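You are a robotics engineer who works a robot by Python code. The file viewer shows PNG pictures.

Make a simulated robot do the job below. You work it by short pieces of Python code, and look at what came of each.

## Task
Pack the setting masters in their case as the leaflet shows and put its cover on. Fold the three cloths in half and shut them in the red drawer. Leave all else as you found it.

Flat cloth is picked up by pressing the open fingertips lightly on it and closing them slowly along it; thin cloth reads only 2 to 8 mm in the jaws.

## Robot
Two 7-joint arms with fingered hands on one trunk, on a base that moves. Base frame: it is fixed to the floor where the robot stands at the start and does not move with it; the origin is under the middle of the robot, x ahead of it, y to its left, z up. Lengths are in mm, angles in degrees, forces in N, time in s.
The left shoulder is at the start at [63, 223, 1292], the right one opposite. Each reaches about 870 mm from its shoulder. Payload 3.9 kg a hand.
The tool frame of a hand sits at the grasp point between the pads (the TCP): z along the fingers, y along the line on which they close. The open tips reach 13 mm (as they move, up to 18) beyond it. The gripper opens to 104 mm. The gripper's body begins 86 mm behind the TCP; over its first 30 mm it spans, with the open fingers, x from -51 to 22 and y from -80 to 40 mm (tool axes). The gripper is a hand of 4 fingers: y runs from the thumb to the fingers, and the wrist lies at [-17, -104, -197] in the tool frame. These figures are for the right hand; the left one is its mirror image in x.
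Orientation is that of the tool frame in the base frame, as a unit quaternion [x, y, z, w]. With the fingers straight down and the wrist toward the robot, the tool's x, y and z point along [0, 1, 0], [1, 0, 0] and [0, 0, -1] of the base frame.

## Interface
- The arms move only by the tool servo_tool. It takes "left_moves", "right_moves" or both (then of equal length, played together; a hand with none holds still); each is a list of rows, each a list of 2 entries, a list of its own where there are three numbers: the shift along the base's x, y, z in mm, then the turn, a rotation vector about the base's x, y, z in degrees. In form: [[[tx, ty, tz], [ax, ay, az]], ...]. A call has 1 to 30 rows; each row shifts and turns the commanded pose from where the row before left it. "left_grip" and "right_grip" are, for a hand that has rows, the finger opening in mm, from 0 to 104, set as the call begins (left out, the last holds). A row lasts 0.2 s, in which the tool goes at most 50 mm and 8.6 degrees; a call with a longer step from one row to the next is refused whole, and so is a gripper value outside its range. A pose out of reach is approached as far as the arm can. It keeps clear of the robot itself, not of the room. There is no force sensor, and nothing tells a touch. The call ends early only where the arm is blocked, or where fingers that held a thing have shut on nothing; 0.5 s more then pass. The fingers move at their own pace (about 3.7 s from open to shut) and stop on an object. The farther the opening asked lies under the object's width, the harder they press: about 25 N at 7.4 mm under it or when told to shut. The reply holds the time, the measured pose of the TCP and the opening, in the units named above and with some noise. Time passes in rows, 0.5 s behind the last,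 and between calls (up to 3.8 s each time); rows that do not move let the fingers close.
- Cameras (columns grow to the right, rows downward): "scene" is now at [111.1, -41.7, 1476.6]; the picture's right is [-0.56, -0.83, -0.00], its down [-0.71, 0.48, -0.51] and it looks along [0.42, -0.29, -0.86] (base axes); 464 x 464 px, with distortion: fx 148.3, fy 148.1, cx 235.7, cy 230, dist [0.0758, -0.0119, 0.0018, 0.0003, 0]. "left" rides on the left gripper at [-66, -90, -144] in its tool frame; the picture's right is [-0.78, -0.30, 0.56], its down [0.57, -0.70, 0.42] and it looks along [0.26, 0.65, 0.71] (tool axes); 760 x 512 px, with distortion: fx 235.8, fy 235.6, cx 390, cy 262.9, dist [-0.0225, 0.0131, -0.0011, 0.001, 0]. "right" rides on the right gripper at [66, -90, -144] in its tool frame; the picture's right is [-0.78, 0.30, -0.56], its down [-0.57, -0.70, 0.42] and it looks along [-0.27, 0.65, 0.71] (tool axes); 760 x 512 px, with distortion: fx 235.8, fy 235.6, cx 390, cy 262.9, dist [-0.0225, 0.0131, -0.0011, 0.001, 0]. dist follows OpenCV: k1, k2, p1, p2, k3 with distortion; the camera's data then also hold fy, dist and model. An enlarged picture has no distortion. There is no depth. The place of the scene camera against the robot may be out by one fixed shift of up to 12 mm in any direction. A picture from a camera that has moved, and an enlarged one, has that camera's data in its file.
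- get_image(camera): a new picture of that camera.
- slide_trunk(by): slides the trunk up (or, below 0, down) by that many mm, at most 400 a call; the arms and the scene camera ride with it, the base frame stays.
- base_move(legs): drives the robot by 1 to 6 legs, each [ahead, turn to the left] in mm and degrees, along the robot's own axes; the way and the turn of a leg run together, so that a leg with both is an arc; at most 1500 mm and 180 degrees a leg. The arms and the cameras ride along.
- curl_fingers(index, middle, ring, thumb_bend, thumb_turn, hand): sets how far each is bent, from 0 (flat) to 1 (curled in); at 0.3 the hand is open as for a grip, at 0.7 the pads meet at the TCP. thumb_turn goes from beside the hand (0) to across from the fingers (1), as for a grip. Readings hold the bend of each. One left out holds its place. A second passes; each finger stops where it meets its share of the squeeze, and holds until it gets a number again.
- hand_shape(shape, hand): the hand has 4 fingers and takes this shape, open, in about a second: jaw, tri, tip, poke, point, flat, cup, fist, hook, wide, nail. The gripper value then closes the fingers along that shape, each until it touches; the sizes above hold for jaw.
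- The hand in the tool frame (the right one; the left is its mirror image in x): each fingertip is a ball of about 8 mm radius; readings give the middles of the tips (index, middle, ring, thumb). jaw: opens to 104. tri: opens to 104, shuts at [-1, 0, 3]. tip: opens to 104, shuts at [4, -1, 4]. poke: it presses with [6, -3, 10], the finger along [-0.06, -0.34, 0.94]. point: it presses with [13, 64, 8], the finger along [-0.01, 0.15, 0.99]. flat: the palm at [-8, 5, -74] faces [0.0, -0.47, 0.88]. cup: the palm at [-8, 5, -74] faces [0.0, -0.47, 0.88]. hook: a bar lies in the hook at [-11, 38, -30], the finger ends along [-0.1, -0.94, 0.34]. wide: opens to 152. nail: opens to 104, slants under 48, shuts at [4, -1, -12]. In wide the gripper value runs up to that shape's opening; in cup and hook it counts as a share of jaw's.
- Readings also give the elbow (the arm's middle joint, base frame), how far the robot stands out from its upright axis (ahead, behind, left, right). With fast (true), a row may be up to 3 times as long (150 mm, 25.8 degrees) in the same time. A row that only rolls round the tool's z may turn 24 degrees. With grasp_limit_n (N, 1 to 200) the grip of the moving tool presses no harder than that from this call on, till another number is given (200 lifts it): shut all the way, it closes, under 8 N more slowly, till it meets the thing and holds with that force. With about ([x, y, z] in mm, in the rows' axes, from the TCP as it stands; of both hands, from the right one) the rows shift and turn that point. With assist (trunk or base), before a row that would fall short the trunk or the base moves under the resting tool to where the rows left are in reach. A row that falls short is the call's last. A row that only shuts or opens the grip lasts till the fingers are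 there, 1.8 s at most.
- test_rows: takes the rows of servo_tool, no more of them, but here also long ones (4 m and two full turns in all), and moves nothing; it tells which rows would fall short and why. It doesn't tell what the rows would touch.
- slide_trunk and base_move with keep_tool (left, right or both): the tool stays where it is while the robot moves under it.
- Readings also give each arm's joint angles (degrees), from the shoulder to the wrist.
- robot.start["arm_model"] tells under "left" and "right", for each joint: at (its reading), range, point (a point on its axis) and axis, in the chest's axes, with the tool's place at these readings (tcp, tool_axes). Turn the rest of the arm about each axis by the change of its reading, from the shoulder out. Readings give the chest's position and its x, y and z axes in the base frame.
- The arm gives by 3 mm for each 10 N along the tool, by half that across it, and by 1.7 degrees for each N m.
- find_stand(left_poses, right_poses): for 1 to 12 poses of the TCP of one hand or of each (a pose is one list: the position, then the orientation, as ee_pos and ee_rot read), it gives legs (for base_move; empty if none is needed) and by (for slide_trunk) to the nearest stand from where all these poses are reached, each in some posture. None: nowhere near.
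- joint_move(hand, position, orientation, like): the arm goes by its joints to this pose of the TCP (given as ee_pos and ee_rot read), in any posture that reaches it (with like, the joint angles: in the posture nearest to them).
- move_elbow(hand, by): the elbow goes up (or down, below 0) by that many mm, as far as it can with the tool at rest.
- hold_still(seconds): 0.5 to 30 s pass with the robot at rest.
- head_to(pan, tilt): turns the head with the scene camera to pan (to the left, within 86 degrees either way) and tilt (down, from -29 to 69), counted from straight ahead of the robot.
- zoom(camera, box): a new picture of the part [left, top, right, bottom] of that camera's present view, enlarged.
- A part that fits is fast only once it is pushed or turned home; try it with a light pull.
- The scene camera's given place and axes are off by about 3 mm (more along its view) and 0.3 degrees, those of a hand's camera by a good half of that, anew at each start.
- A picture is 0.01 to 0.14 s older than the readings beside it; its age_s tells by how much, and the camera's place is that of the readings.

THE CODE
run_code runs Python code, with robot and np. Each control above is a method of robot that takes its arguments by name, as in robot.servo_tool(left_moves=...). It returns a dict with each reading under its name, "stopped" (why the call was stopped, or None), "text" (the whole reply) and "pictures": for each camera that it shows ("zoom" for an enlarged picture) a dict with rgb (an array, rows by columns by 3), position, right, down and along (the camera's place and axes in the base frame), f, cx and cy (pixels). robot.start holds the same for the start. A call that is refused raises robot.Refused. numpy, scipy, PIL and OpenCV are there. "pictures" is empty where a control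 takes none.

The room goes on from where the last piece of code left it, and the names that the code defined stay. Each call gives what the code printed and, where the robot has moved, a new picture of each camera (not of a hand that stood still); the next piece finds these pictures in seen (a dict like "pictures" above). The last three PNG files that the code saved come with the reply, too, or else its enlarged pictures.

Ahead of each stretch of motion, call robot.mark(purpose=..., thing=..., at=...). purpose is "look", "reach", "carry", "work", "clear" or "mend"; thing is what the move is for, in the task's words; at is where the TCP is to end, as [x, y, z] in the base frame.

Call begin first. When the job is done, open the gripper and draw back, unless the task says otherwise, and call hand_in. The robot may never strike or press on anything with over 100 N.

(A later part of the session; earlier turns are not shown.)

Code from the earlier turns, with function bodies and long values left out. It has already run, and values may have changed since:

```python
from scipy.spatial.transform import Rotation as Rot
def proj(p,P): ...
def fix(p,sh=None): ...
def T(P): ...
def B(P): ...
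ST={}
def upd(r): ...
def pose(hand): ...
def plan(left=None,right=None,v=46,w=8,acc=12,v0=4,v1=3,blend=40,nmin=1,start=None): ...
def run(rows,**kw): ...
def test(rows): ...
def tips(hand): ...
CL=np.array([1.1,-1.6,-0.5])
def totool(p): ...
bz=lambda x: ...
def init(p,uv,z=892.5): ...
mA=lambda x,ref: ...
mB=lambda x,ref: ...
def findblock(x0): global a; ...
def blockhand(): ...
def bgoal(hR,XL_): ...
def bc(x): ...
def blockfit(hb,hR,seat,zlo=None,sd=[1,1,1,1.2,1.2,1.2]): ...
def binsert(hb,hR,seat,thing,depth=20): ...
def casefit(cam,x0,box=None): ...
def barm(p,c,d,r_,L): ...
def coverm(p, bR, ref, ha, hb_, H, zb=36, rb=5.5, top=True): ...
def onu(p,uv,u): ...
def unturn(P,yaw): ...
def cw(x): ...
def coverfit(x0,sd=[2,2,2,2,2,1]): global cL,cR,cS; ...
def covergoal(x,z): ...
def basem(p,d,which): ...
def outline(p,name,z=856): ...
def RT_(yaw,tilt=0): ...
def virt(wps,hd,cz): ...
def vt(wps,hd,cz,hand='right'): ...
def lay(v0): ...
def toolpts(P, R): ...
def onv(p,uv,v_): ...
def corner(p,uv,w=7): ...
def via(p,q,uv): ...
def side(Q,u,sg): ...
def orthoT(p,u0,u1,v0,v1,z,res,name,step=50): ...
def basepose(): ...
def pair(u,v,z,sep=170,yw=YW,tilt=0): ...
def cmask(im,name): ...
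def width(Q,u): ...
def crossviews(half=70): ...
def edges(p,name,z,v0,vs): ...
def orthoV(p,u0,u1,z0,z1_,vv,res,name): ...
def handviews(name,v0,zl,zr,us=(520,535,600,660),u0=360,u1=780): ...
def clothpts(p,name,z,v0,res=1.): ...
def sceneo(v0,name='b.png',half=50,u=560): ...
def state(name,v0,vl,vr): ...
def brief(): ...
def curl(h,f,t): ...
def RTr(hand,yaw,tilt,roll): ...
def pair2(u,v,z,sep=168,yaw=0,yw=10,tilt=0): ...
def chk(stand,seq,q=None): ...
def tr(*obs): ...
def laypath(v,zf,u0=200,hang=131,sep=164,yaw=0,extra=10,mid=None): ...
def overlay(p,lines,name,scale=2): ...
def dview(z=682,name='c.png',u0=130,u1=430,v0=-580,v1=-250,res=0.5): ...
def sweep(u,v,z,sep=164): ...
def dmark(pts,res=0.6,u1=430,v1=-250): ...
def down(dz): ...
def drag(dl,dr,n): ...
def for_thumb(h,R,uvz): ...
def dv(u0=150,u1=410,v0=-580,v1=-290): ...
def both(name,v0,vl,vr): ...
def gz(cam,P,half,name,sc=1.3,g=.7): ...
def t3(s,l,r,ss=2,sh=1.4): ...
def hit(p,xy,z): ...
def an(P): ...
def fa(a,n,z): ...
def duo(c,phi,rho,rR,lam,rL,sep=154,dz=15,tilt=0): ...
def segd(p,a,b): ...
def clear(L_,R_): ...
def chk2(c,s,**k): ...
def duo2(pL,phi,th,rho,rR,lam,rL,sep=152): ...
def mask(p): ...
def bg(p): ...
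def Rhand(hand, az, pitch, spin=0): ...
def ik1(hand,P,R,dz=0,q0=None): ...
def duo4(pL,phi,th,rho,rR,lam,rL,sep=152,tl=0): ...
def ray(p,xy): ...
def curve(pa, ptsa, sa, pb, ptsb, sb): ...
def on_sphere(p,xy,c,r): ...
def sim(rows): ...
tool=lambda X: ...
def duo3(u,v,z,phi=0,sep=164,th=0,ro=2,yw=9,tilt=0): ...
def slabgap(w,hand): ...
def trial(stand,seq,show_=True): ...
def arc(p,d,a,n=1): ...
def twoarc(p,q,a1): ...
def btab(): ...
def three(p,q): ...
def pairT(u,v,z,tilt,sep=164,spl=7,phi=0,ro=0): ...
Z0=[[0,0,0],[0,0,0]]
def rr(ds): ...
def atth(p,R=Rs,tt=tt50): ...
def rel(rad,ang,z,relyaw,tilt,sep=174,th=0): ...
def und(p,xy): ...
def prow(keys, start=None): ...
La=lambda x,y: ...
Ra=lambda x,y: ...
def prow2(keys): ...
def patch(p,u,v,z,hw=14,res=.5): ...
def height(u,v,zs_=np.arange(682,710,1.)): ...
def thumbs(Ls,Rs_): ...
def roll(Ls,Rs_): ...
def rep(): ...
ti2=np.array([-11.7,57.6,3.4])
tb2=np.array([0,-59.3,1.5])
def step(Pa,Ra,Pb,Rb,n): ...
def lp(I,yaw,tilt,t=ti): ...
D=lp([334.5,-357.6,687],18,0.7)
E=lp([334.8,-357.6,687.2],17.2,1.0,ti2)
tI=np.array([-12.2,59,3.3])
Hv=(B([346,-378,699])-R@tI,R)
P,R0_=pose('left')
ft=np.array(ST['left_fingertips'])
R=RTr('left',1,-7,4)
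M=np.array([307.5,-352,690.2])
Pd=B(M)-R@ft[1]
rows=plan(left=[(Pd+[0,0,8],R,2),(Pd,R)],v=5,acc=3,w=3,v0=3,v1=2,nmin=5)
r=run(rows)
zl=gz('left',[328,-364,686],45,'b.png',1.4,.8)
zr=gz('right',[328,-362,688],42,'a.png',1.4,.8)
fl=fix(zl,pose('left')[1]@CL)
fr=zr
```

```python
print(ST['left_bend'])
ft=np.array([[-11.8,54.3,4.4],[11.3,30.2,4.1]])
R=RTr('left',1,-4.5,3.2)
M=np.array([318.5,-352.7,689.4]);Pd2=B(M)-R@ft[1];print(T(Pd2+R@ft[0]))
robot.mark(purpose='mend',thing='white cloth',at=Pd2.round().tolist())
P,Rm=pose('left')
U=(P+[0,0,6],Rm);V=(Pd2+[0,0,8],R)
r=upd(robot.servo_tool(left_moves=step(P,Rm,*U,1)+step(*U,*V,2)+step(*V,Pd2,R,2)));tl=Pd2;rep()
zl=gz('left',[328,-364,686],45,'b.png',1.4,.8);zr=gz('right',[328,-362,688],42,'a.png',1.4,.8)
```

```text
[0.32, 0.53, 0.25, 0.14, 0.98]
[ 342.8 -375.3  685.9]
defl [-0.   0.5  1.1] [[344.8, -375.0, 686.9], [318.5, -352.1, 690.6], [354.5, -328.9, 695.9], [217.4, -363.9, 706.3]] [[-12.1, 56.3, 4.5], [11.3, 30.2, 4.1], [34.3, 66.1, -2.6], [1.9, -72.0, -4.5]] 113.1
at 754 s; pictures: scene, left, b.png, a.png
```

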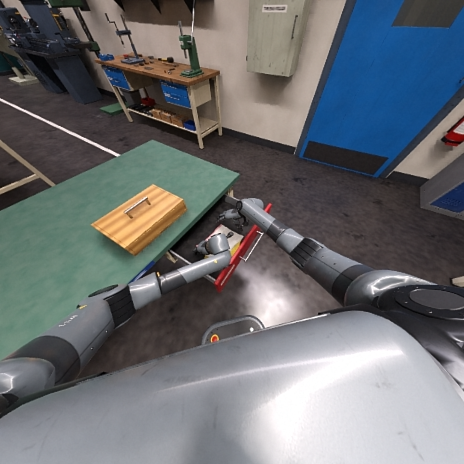

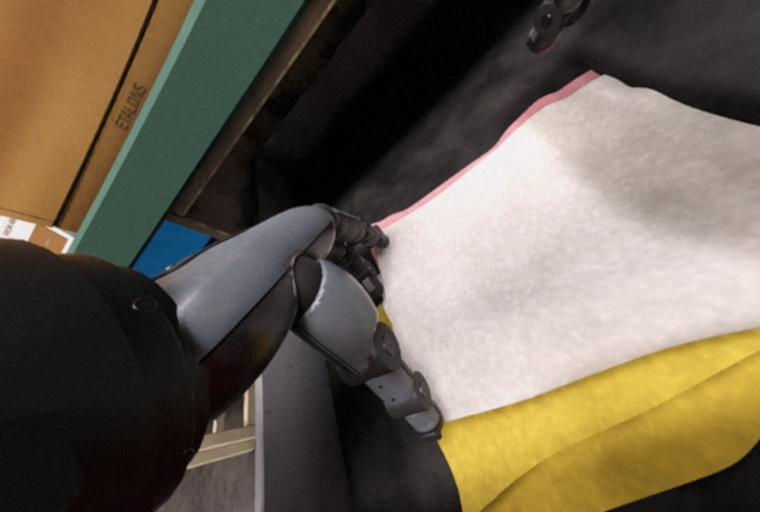

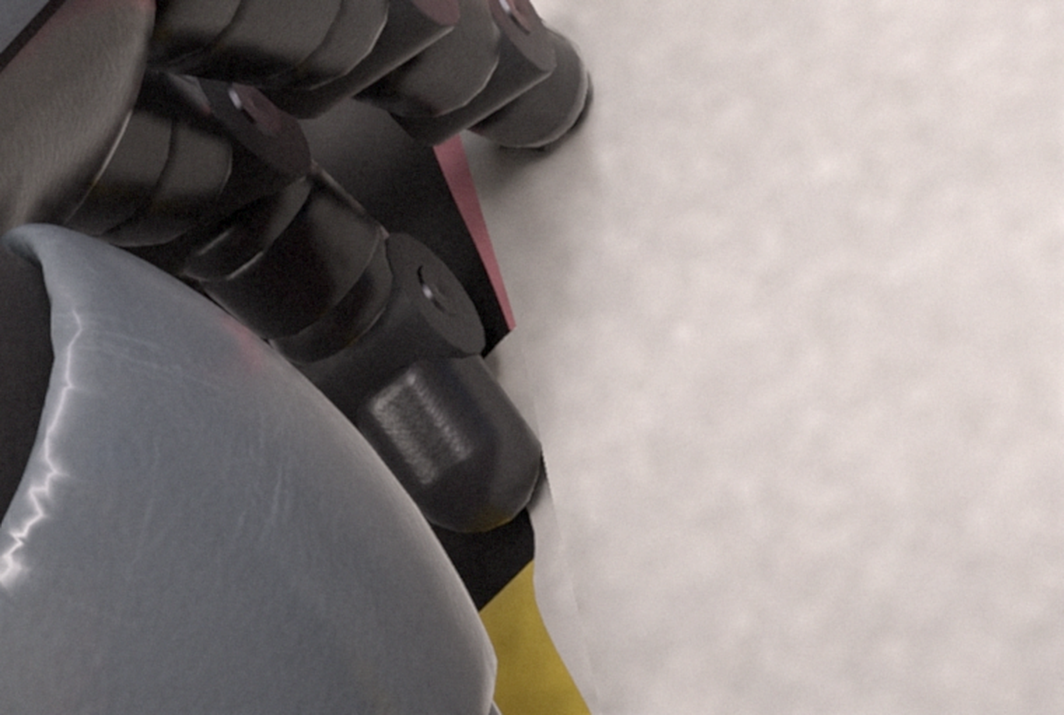

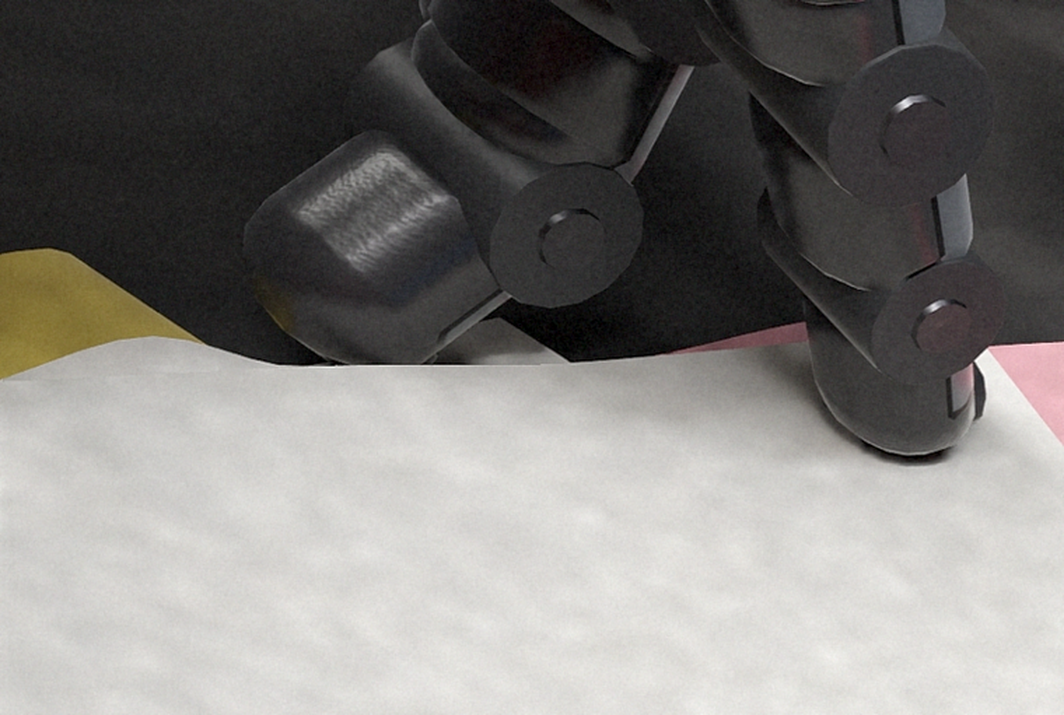

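```python
robot.mark(purpose='work',thing='white cloth',at=(Pd2+[0,0,-1]).round().tolist())
R2=RTr('left',1,-4.0,2.4);Pd3=Pd2+R@ft[1]-R2@ft[1]+[0,0,-1.0]
r=upd(robot.servo_tool(left_moves=step(Pd2,R,Pd3,R2,1)));tl=Pd3;rep();print(ST['left_bend'])
r=upd(robot.curl_fingers(hand='left',middle=.37));rep();print(ST['left_bend'])
gl,gr,zs=dview(686,'c.png',160,420,-600,-310,0.5)
zl=gz('left',[328,-364,686],55,'b.png',1.2,.8);zr=gz('right',[300,-362,688],85,'a.png',1.2,.9)
```

```text
defl [ 0.8  0.5 -0.6] [[355.7, -375.2, 689.1], [318.0, -352.4, 688.3], [355.3, -329.0, 693.2], [218.1, -363.7, 702.9]] [[-12.1, 66.0, -0.6], [11.2, 28.8, 3.8], [34.3, 66.1, -2.6], [1.9, -72.0, -4.5]] 123.4
[0.24, 0.54, 0.25, 0.12, 0.98]
defl [0.3 0.3 0.4] [[355.2, -375.4, 690.3], [335.8, -352.3, 689.3], [354.8, -329.1, 694.4], [217.6, -363.8, 703.7]] [[-12.1, 66.0, -0.6], [11.2, 47.1, 2.7], [34.3, 66.1, -2.6], [1.9, -72.0, -4.5]] 123.1
[0.24, 0.4, 0.25, 0.09, 0.98]
at 756 s; pictures: scene, c.png, b.png, a.png
```

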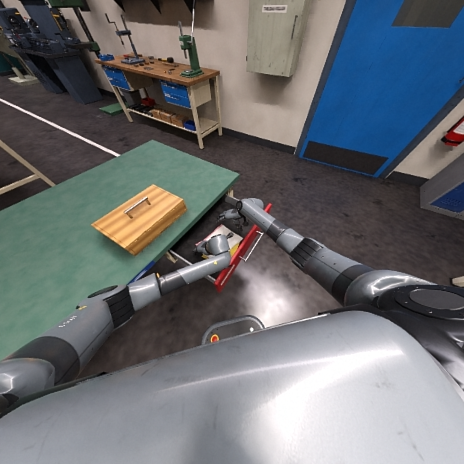

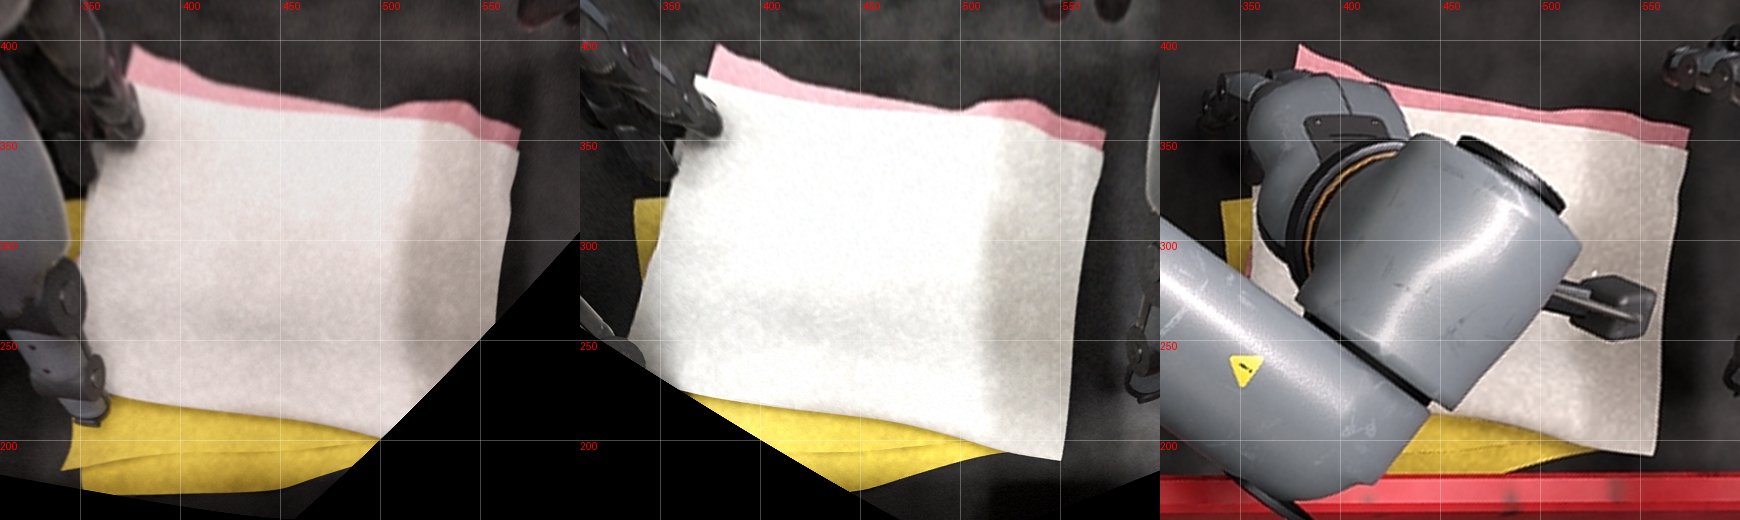

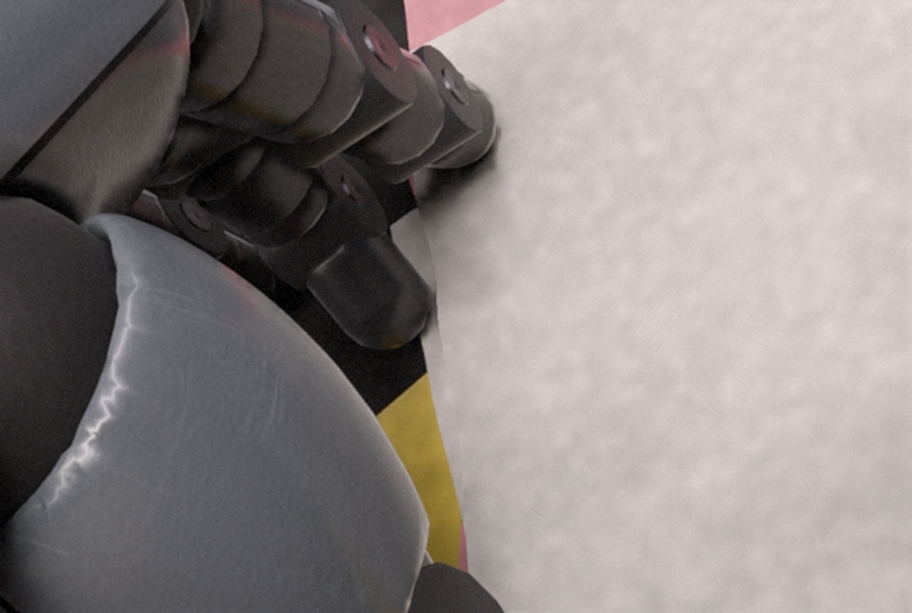

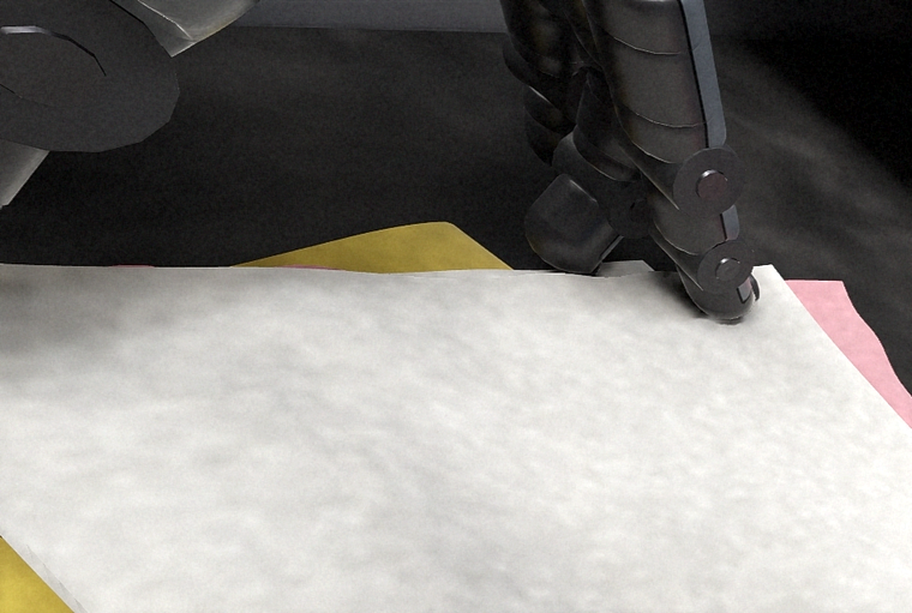

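```python
P,Rm=pose('left')
R=RTr('left',-3,-8.5,5);fm=np.array([11.2,31,4.0]);fi=np.array([-12.1,66,-0.6])
M=np.array([337.5,-352.3,688.6]);Pd4=B(M)-R@fm;print(T(Pd4+R@fi))
robot.mark(purpose='mend',thing='white cloth',at=Pd4.round().tolist())
U=(P+[0,0,9],Rm);V=(Pd4+[0,0,11],R)
r=upd(robot.servo_tool(left_moves=step(P,Rm,*U,1)+step(*U,*V,3)))
r=upd(robot.curl_fingers(hand='left',middle=.52));tl=V[0];rep();print(ST['left_bend'])
zl=gz('left',[350,-364,686],45,'b.png',1.4,.8);zr=gz('right',[350,-362,688],42,'a.png',1.4,.8)
fl=fix(zl,pose('left')[1]@CL);fr=zr
for p in(fl,fr): print([[np.round(np.array(proj(p,t+B(np.array(d,float))))*1.4).tolist() for d in([0,0,0],[0,0,-18])] for t in tips('left')[:2]])
```

```text
[ 371.2 -377.7  686. ]
defl [-0.5  0.7 -3.6] [[370.7, -376.7, 692.8], [337.6, -351.3, 695.9], [374.0, -330.8, 698.8], [236.0, -357.8, 717.9]] [[-12.1, 66.0, -0.6], [11.4, 31.7, 3.8], [34.3, 66.1, -2.6], [0.6, -71.7, -3.1]] 123.4
[0.24, 0.51, 0.25, 0.14, 0.98]
[[[507.0, 130.0], [593.0, 177.0]], [[452.0, 478.0], [546.0, 505.0]]]
[[[799.0, 379.0], [780.0, 509.0]], [[333.0, 237.0], [338.0, 393.0]]]
at 758 s; pictures: scene, left, b.png, a.png
```

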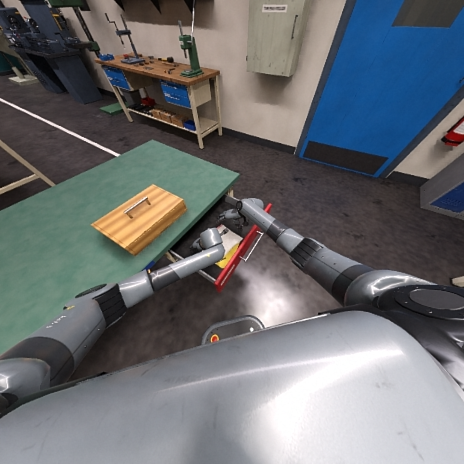

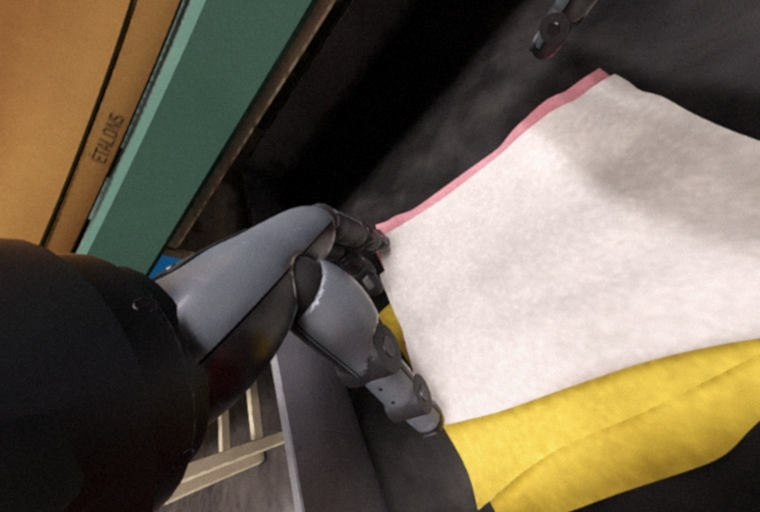

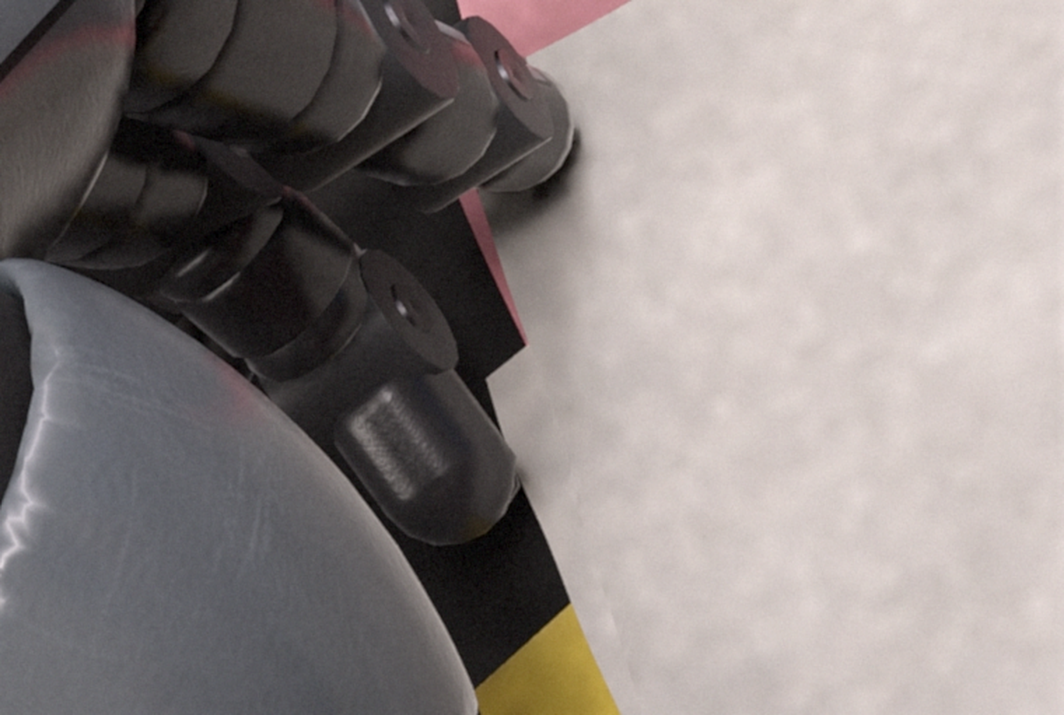

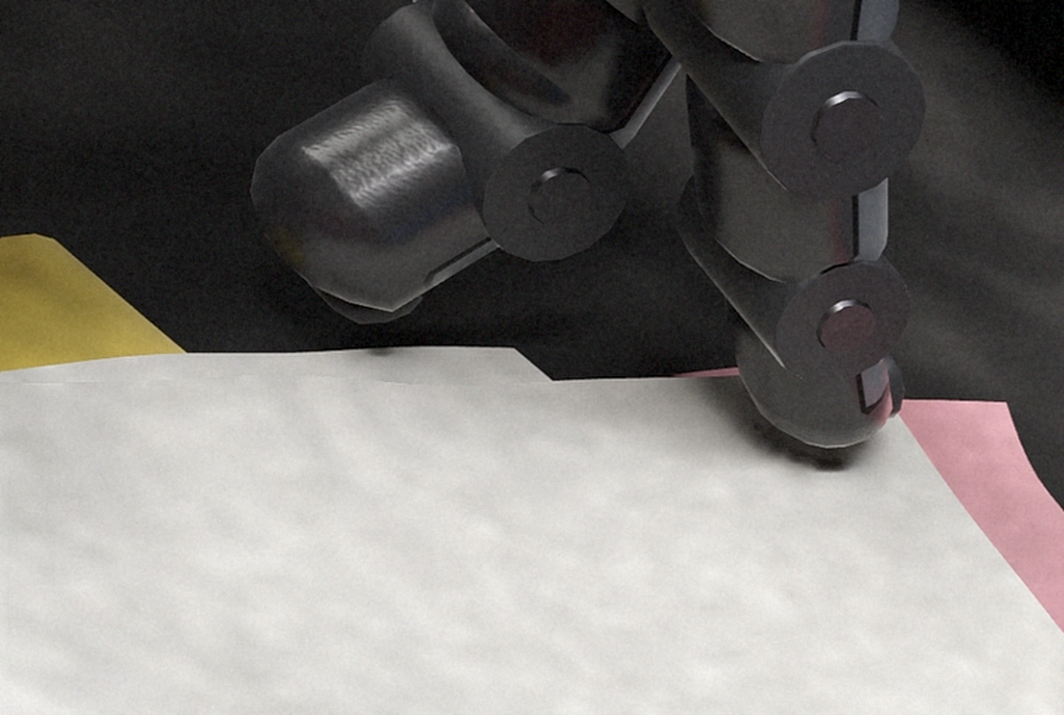

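```python
Cc=t3(None,(486,379),(517,348));Cx=t3(None,(526,345),(553,380));print(Cc,Cx,ST['left_joint angles'],ST['chest position'])
c=curve(fr,[(440,346),(380,348),(300,352)],1.4,fl,[(486,379),(500,430),(522,485),(548,545),(570,603)],1.4)
c2=curve(fr,[(480,381),(400,384),(300,383)],1.4,fl,[(526,345),(545,395),(570,460),(590,540),(615,630)],1.4)
vv=float(np.interp(339,c[::-1,0],c[::-1,1]))+0.8;print(vv)
M=np.array([338.0,np.clip(vv,-356,-351),688.4]);fm=np.array(ST['left_fingertips'][1]);Pd4=B(M)-R@fm;print(T(Pd4+R@fi))
robot.mark(purpose='reach',thing='white cloth',at=Pd4.round().tolist())
P,Rm=pose('left');V=(Pd4+[0,0,5],R)
r=upd(robot.servo_tool(left_moves=step(P,Rm,*V,1)+step(*V,Pd4,R,2)));tl=Pd4;rep();print(ST['left_bend'])
zl=gz('left',[350,-364,686],45,'b.png',1.2,.8);zr=gz('right',[350,-362,688],42,'a.png',1.2,.8)
```

```text
(array([ 354.6, -354.5,  682.3]), [0.9, 0.9]) (array([ 352.1, -362.3,  685. ]), [0.5, 0.5]) [36.2, 23.5, -72.7, 84.3, 18.0, -89.7, 112.5] [-86.4, -57.2, 1216.4]
(440, 346) [ 347.4 -353.5  683.4] 0.0
(380, 348) [ 341. -353.  684.] 0.0
(300, 352) [ 332.4 -352.9  685.2] 0.0
(480, 381) [ 344.5 -361.8  686.3] 0.0
(400, 384) [ 336.  -361.2  687.2] 0.0
(300, 383) [ 327.1 -359.3  687.8] 0.1
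-352.1767441860465
[ 371.  -377.7  685.6]
defl [ 0.1 -0.   2.3] [[372.0, -379.6, 688.7], [337.6, -352.6, 690.8], [374.7, -332.3, 693.9], [236.3, -357.7, 711.5]] [[-13.4, 67.0, -1.3], [11.2, 31.1, 3.8], [34.3, 66.1, -2.6], [0.6, -71.7, -3.1]] 123.9
[0.24, 0.52, 0.25, 0.16, 0.98]
at 759 s; pictures: scene, left, b.png, a.png
```

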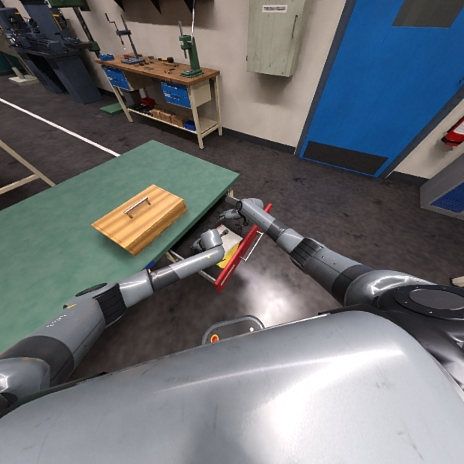

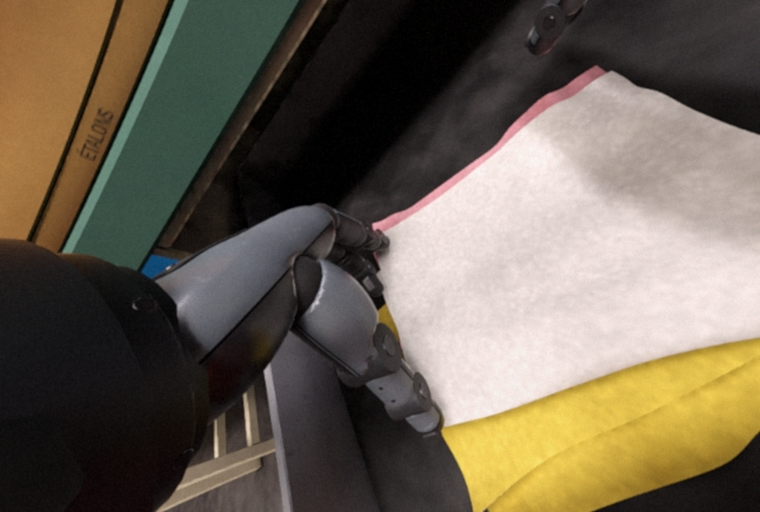

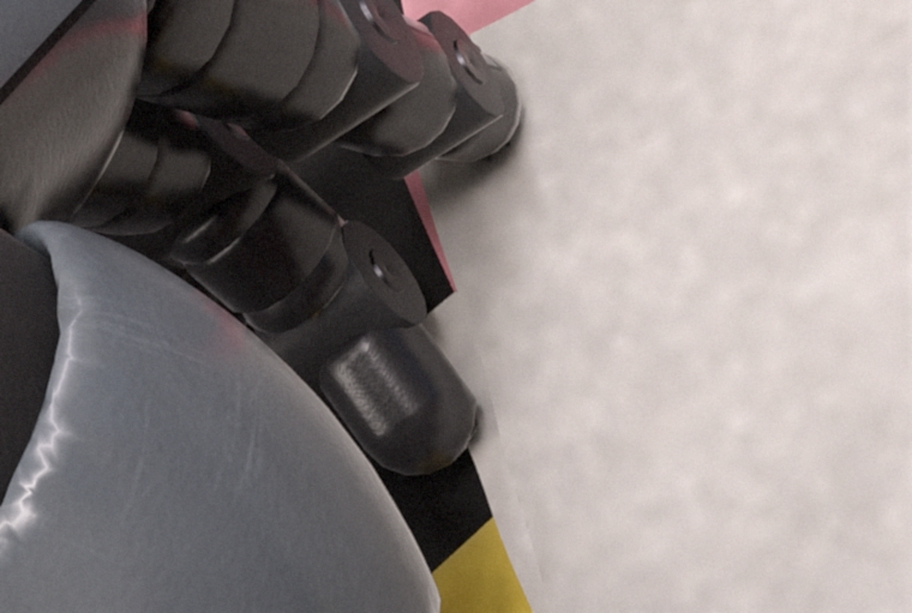

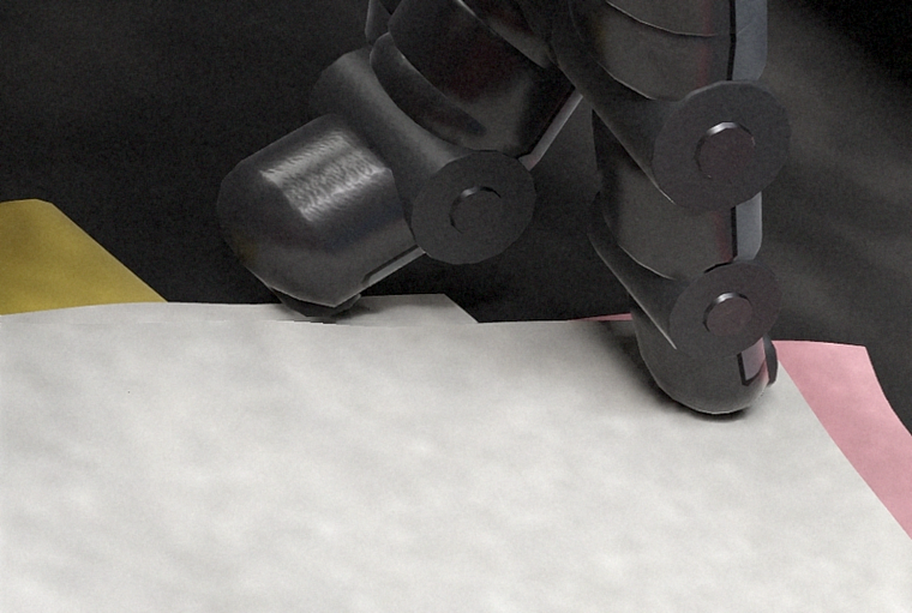

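```python
robot.mark(purpose='work',thing='white cloth',at=(Pd4+[0,0,-1]).round().tolist())
R5=RTr('left',-3,-7.3,2.3);Pd5=Pd4+R@fi-R5@fi+[0,0,-0.2]
print(T(Pd5+R5@fm))
r=upd(robot.servo_tool(left_moves=step(Pd4,R,Pd5,R5,2)));tl=Pd5;rep();print(ST['left_bend'])
r=upd(robot.curl_fingers(hand='left',middle=.37));rep();print(ST['left_bend'])
gl,gr,zs=dview(686,'c.png',160,420,-600,-310,0.5)
zl=gz('left',[350,-364,686],55,'b.png',1.2,.8);zr=gz('right',[320,-362,688],85,'a.png',1.2,.9)
```

```text
[ 337.8 -352.3  686.4]
defl [-0.8 -0.3  2. ] [[371.0, -379.9, 688.4], [336.5, -353.0, 688.6], [373.4, -332.3, 691.5], [234.7, -357.7, 707.5]] [[-13.4, 67.0, -1.3], [11.2, 31.1, 3.8], [34.3, 66.1, -2.6], [0.6, -71.7, -3.1]] 124.7
[0.23, 0.52, 0.25, 0.16, 0.98]
defl [-1.4 -0.7  3.2] [[370.5, -380.3, 689.4], [350.7, -355.3, 688.9], [372.8, -332.8, 692.7], [234.9, -357.7, 710.0]] [[-13.4, 67.0, -1.3], [10.2, 46.0, 2.8], [34.3, 66.1, -2.6], [1.2, -71.2, -4.4]] 123.9
[0.23, 0.41, 0.25, 0.14, 0.98]
at 761 s; pictures: scene, c.png, b.png, a.png
```

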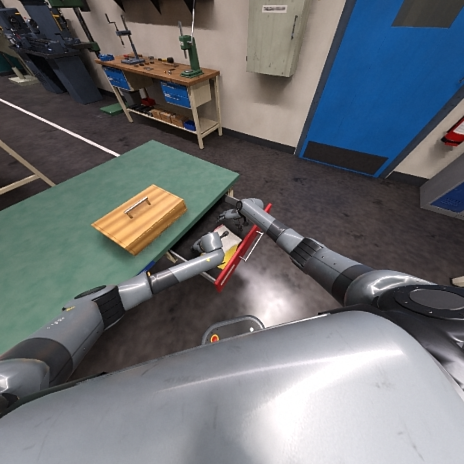

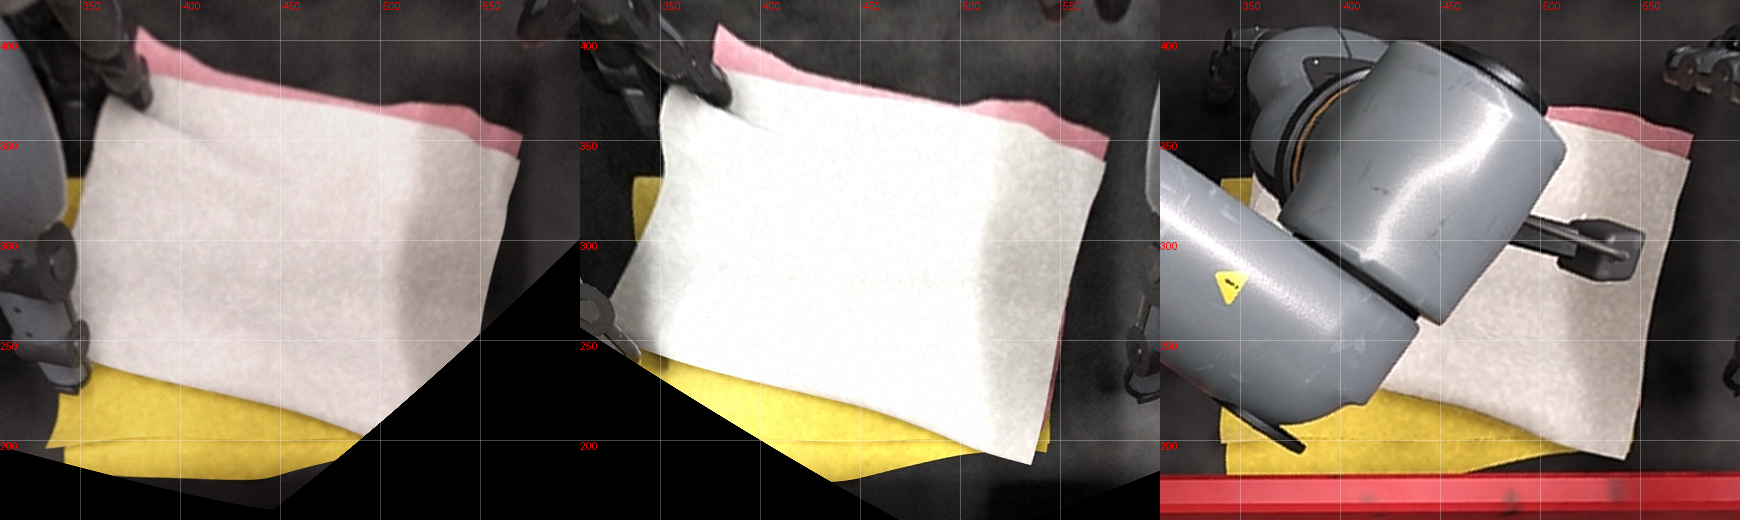

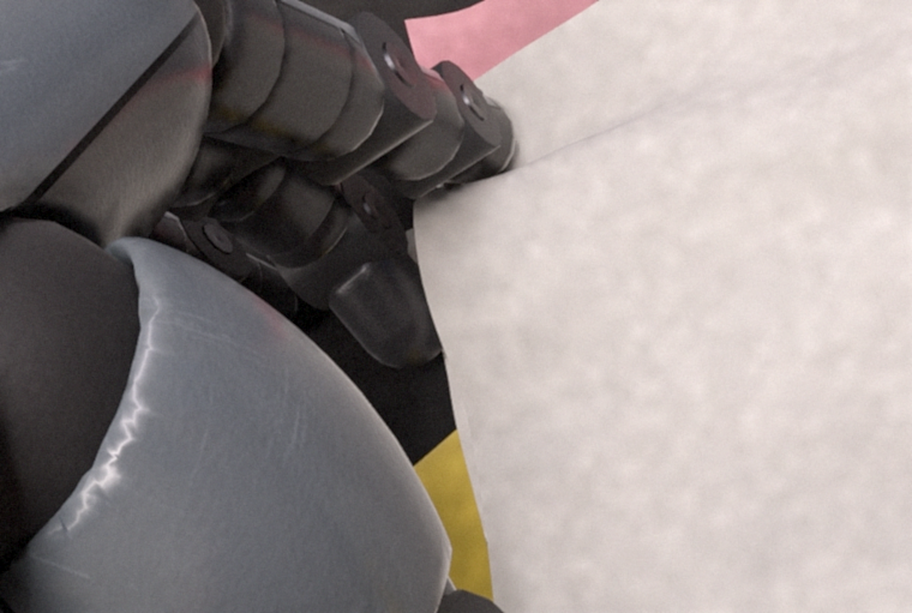

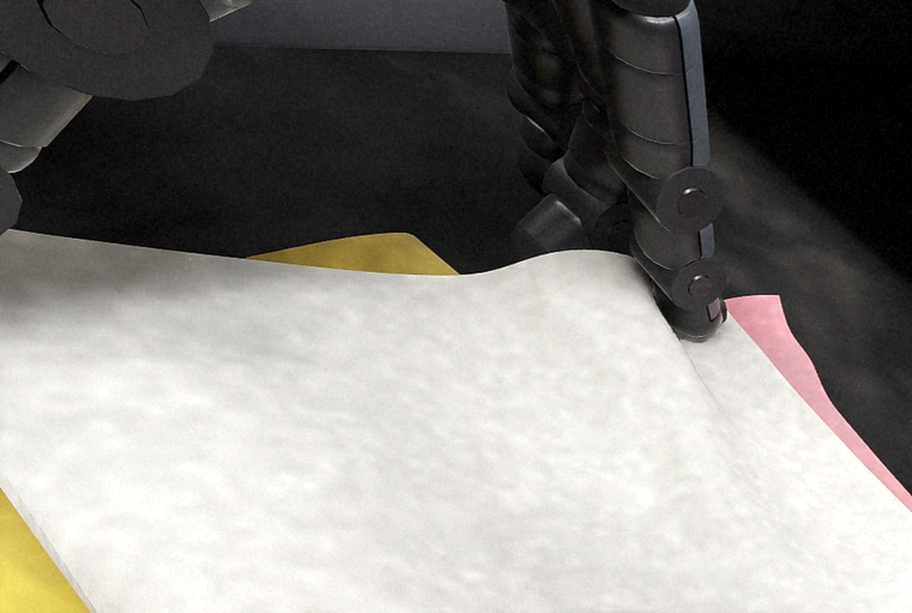

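```python
robot.mark(purpose='work',thing='white cloth',at=Pd5.round().tolist())
r=upd(robot.curl_fingers(hand='left',thumb_bend=.46));rep();print(ST['left_bend'])
tp=tips('left');ax=tp[0]-tp[1];ax[2]=0;ax/=np.linalg.norm(ax);piv=tp[1]-[0,0,9];d=tp[3]-piv;lev=np.cross(ax,d)[2]
dz=689.6-tp[3][2];ang=dz/lev;print('thumb',T(tp[3]),'lever',lev,'deg',np.degrees(ang))
Rr=Rot.from_rotvec(ax*ang).as_matrix();P,Rm=pose('left');Pn=piv+Rr@(P-piv);print(T(Pn-P))
if abs(np.degrees(ang))<12:
    r=upd(robot.servo_tool(left_moves=step(P,Rm,Pn,Rr@Rm,4)));tl=tl+Pn-P;rep()
gl,gr,zs=dview(686,'c.png',160,420,-600,-310,0.5)
zl=gz('left',[350,-364,686],55,'b.png',1.0,.8);zr=gz('right',[290,-362,688],100,'a.png',1.2,.9)
```

```text
defl [-1.4 -0.8  3.1] [[370.5, -380.4, 689.3], [351.0, -354.9, 688.6], [372.8, -332.9, 692.6], [260.0, -362.1, 697.2]] [[-13.4, 67.0, -1.3], [10.8, 46.3, 3.0], [34.3, 66.1, -2.6], [-2.0, -44.5, 5.0]] 97.5
[0.23, 0.4, 0.25, 0.44, 0.98]
thumb [ 260.  -362.1  697.2] lever -76.82882738342076 deg 5.685601329559378
[-1.2 -0.9 -4.2]
defl [-0.6 -0.2  3.4] [[370.8, -379.5, 689.6], [353.9, -355.0, 689.4], [372.4, -332.9, 695.9], [262.7, -362.8, 690.3]] [[-12.7, 67.2, -1.0], [10.7, 49.1, 2.4], [34.3, 66.1, -2.6], [-2.0, -41.6, 4.3]] 94.8
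at 764 s; pictures: scene, left, c.png, b.png, a.png
```

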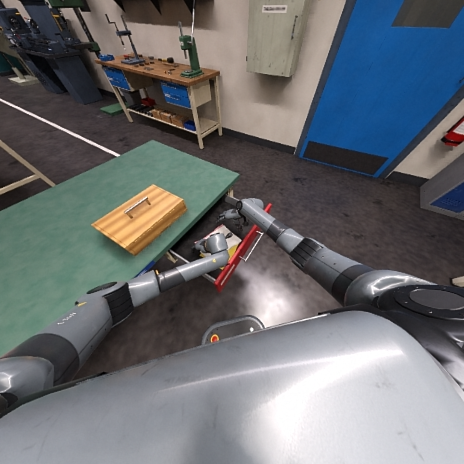

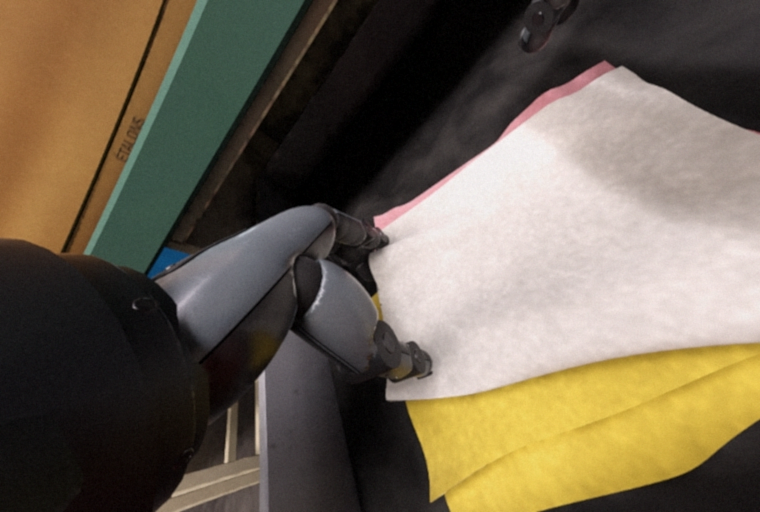

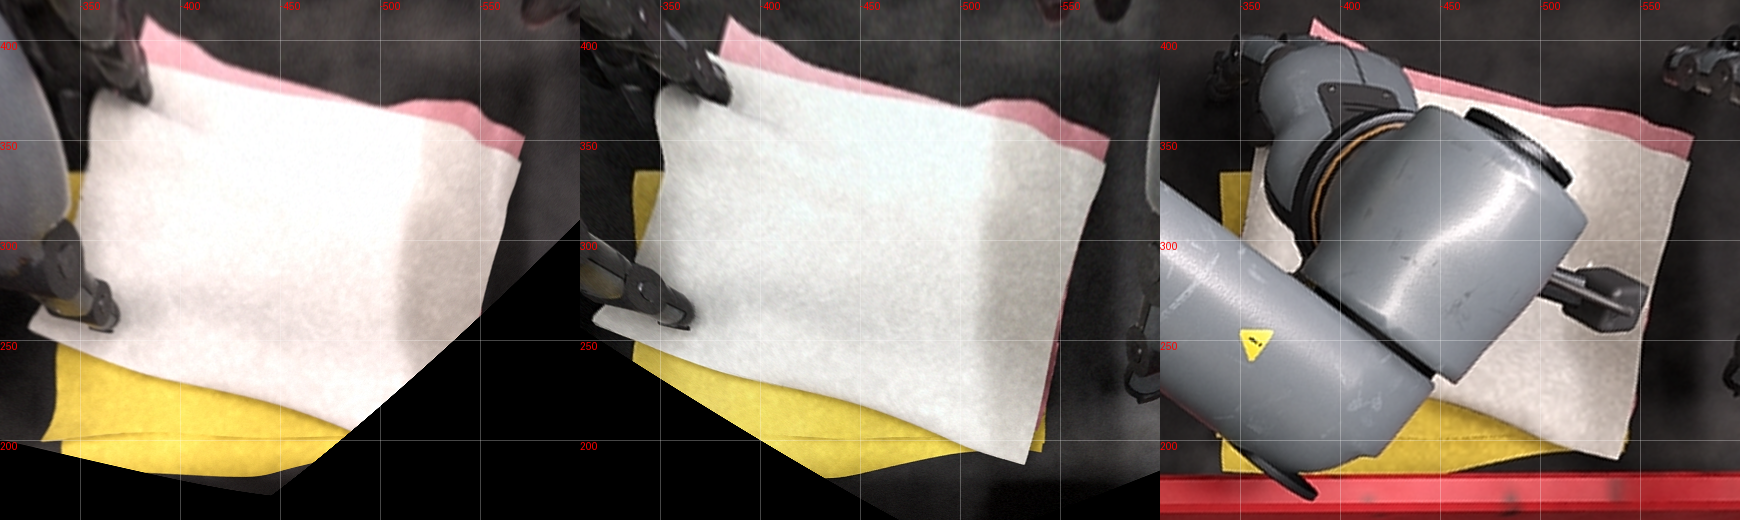

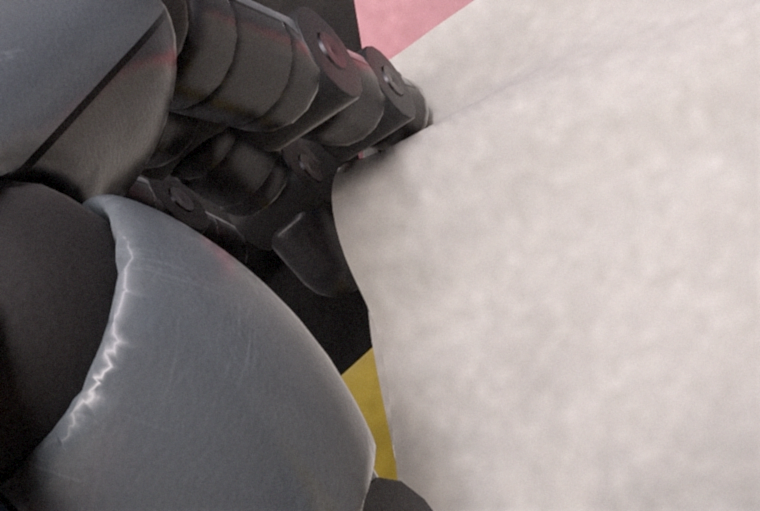

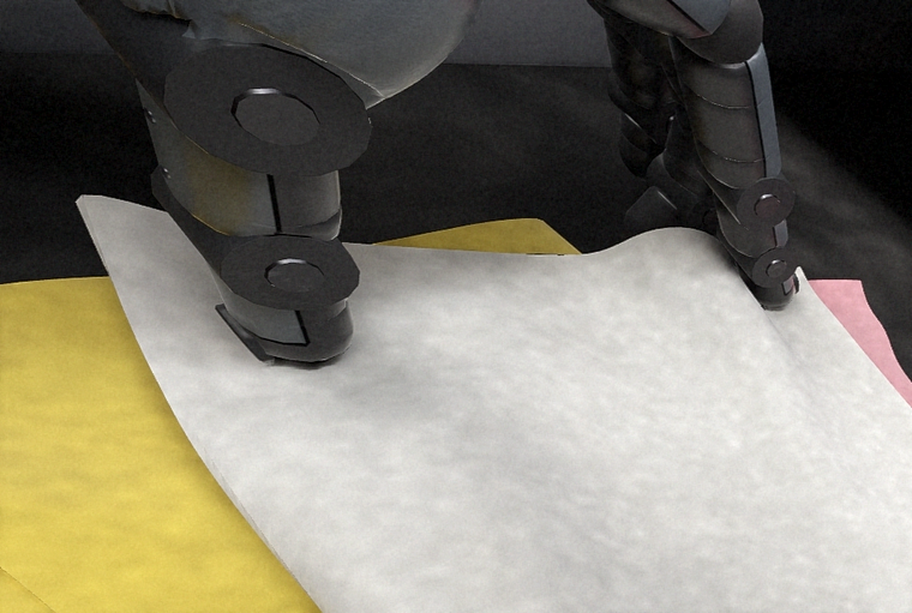

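```python
tp=tips('left');piv=tp[1]-[0,0,9];Rr=Rot.from_rotvec(ax*np.radians(0.8)).as_matrix();P,Rm=pose('left');Pn=piv+Rr@(P-piv)+[0,0,-0.3]
r=upd(robot.servo_tool(left_moves=step(P,Rm,Pn,Rr@Rm,1)));tl=tl+Pn-P;rep()
r=upd(robot.curl_fingers(hand='left',thumb_bend=.30));rep();print(ST['left_bend'])
gl,gr,zs=dview(686,'c.png',160,420,-600,-310,0.5)
zl=gz('left',[350,-364,686],55,'b.png',1.0,.8);zr=gz('right',[290,-362,688],100,'a.png',1.2,.9)
```

```text
defl [-1.  -0.4  4.2] [[371.8, -380.5, 691.2], [354.0, -354.6, 688.6], [371.8, -333.1, 697.2], [262.2, -363.0, 689.6]] [[-13.4, 68.7, -2.0], [11.1, 49.7, 3.9], [34.3, 66.1, -2.6], [-2.0, -41.6, 4.3]] 95.9
defl [ 0.7 -0.9  4.1] [[373.6, -381.1, 691.4], [355.8, -355.2, 688.7], [373.5, -333.7, 697.3], [246.8, -361.0, 694.0]] [[-13.4, 68.7, -2.0], [11.1, 49.7, 3.9], [34.3, 66.1, -2.6], [0.2, -58.9, 0.3]] 114.2
[0.23, 0.37, 0.25, 0.3, 0.98]
at 766 s; pictures: scene, left, c.png, b.png, a.png
```

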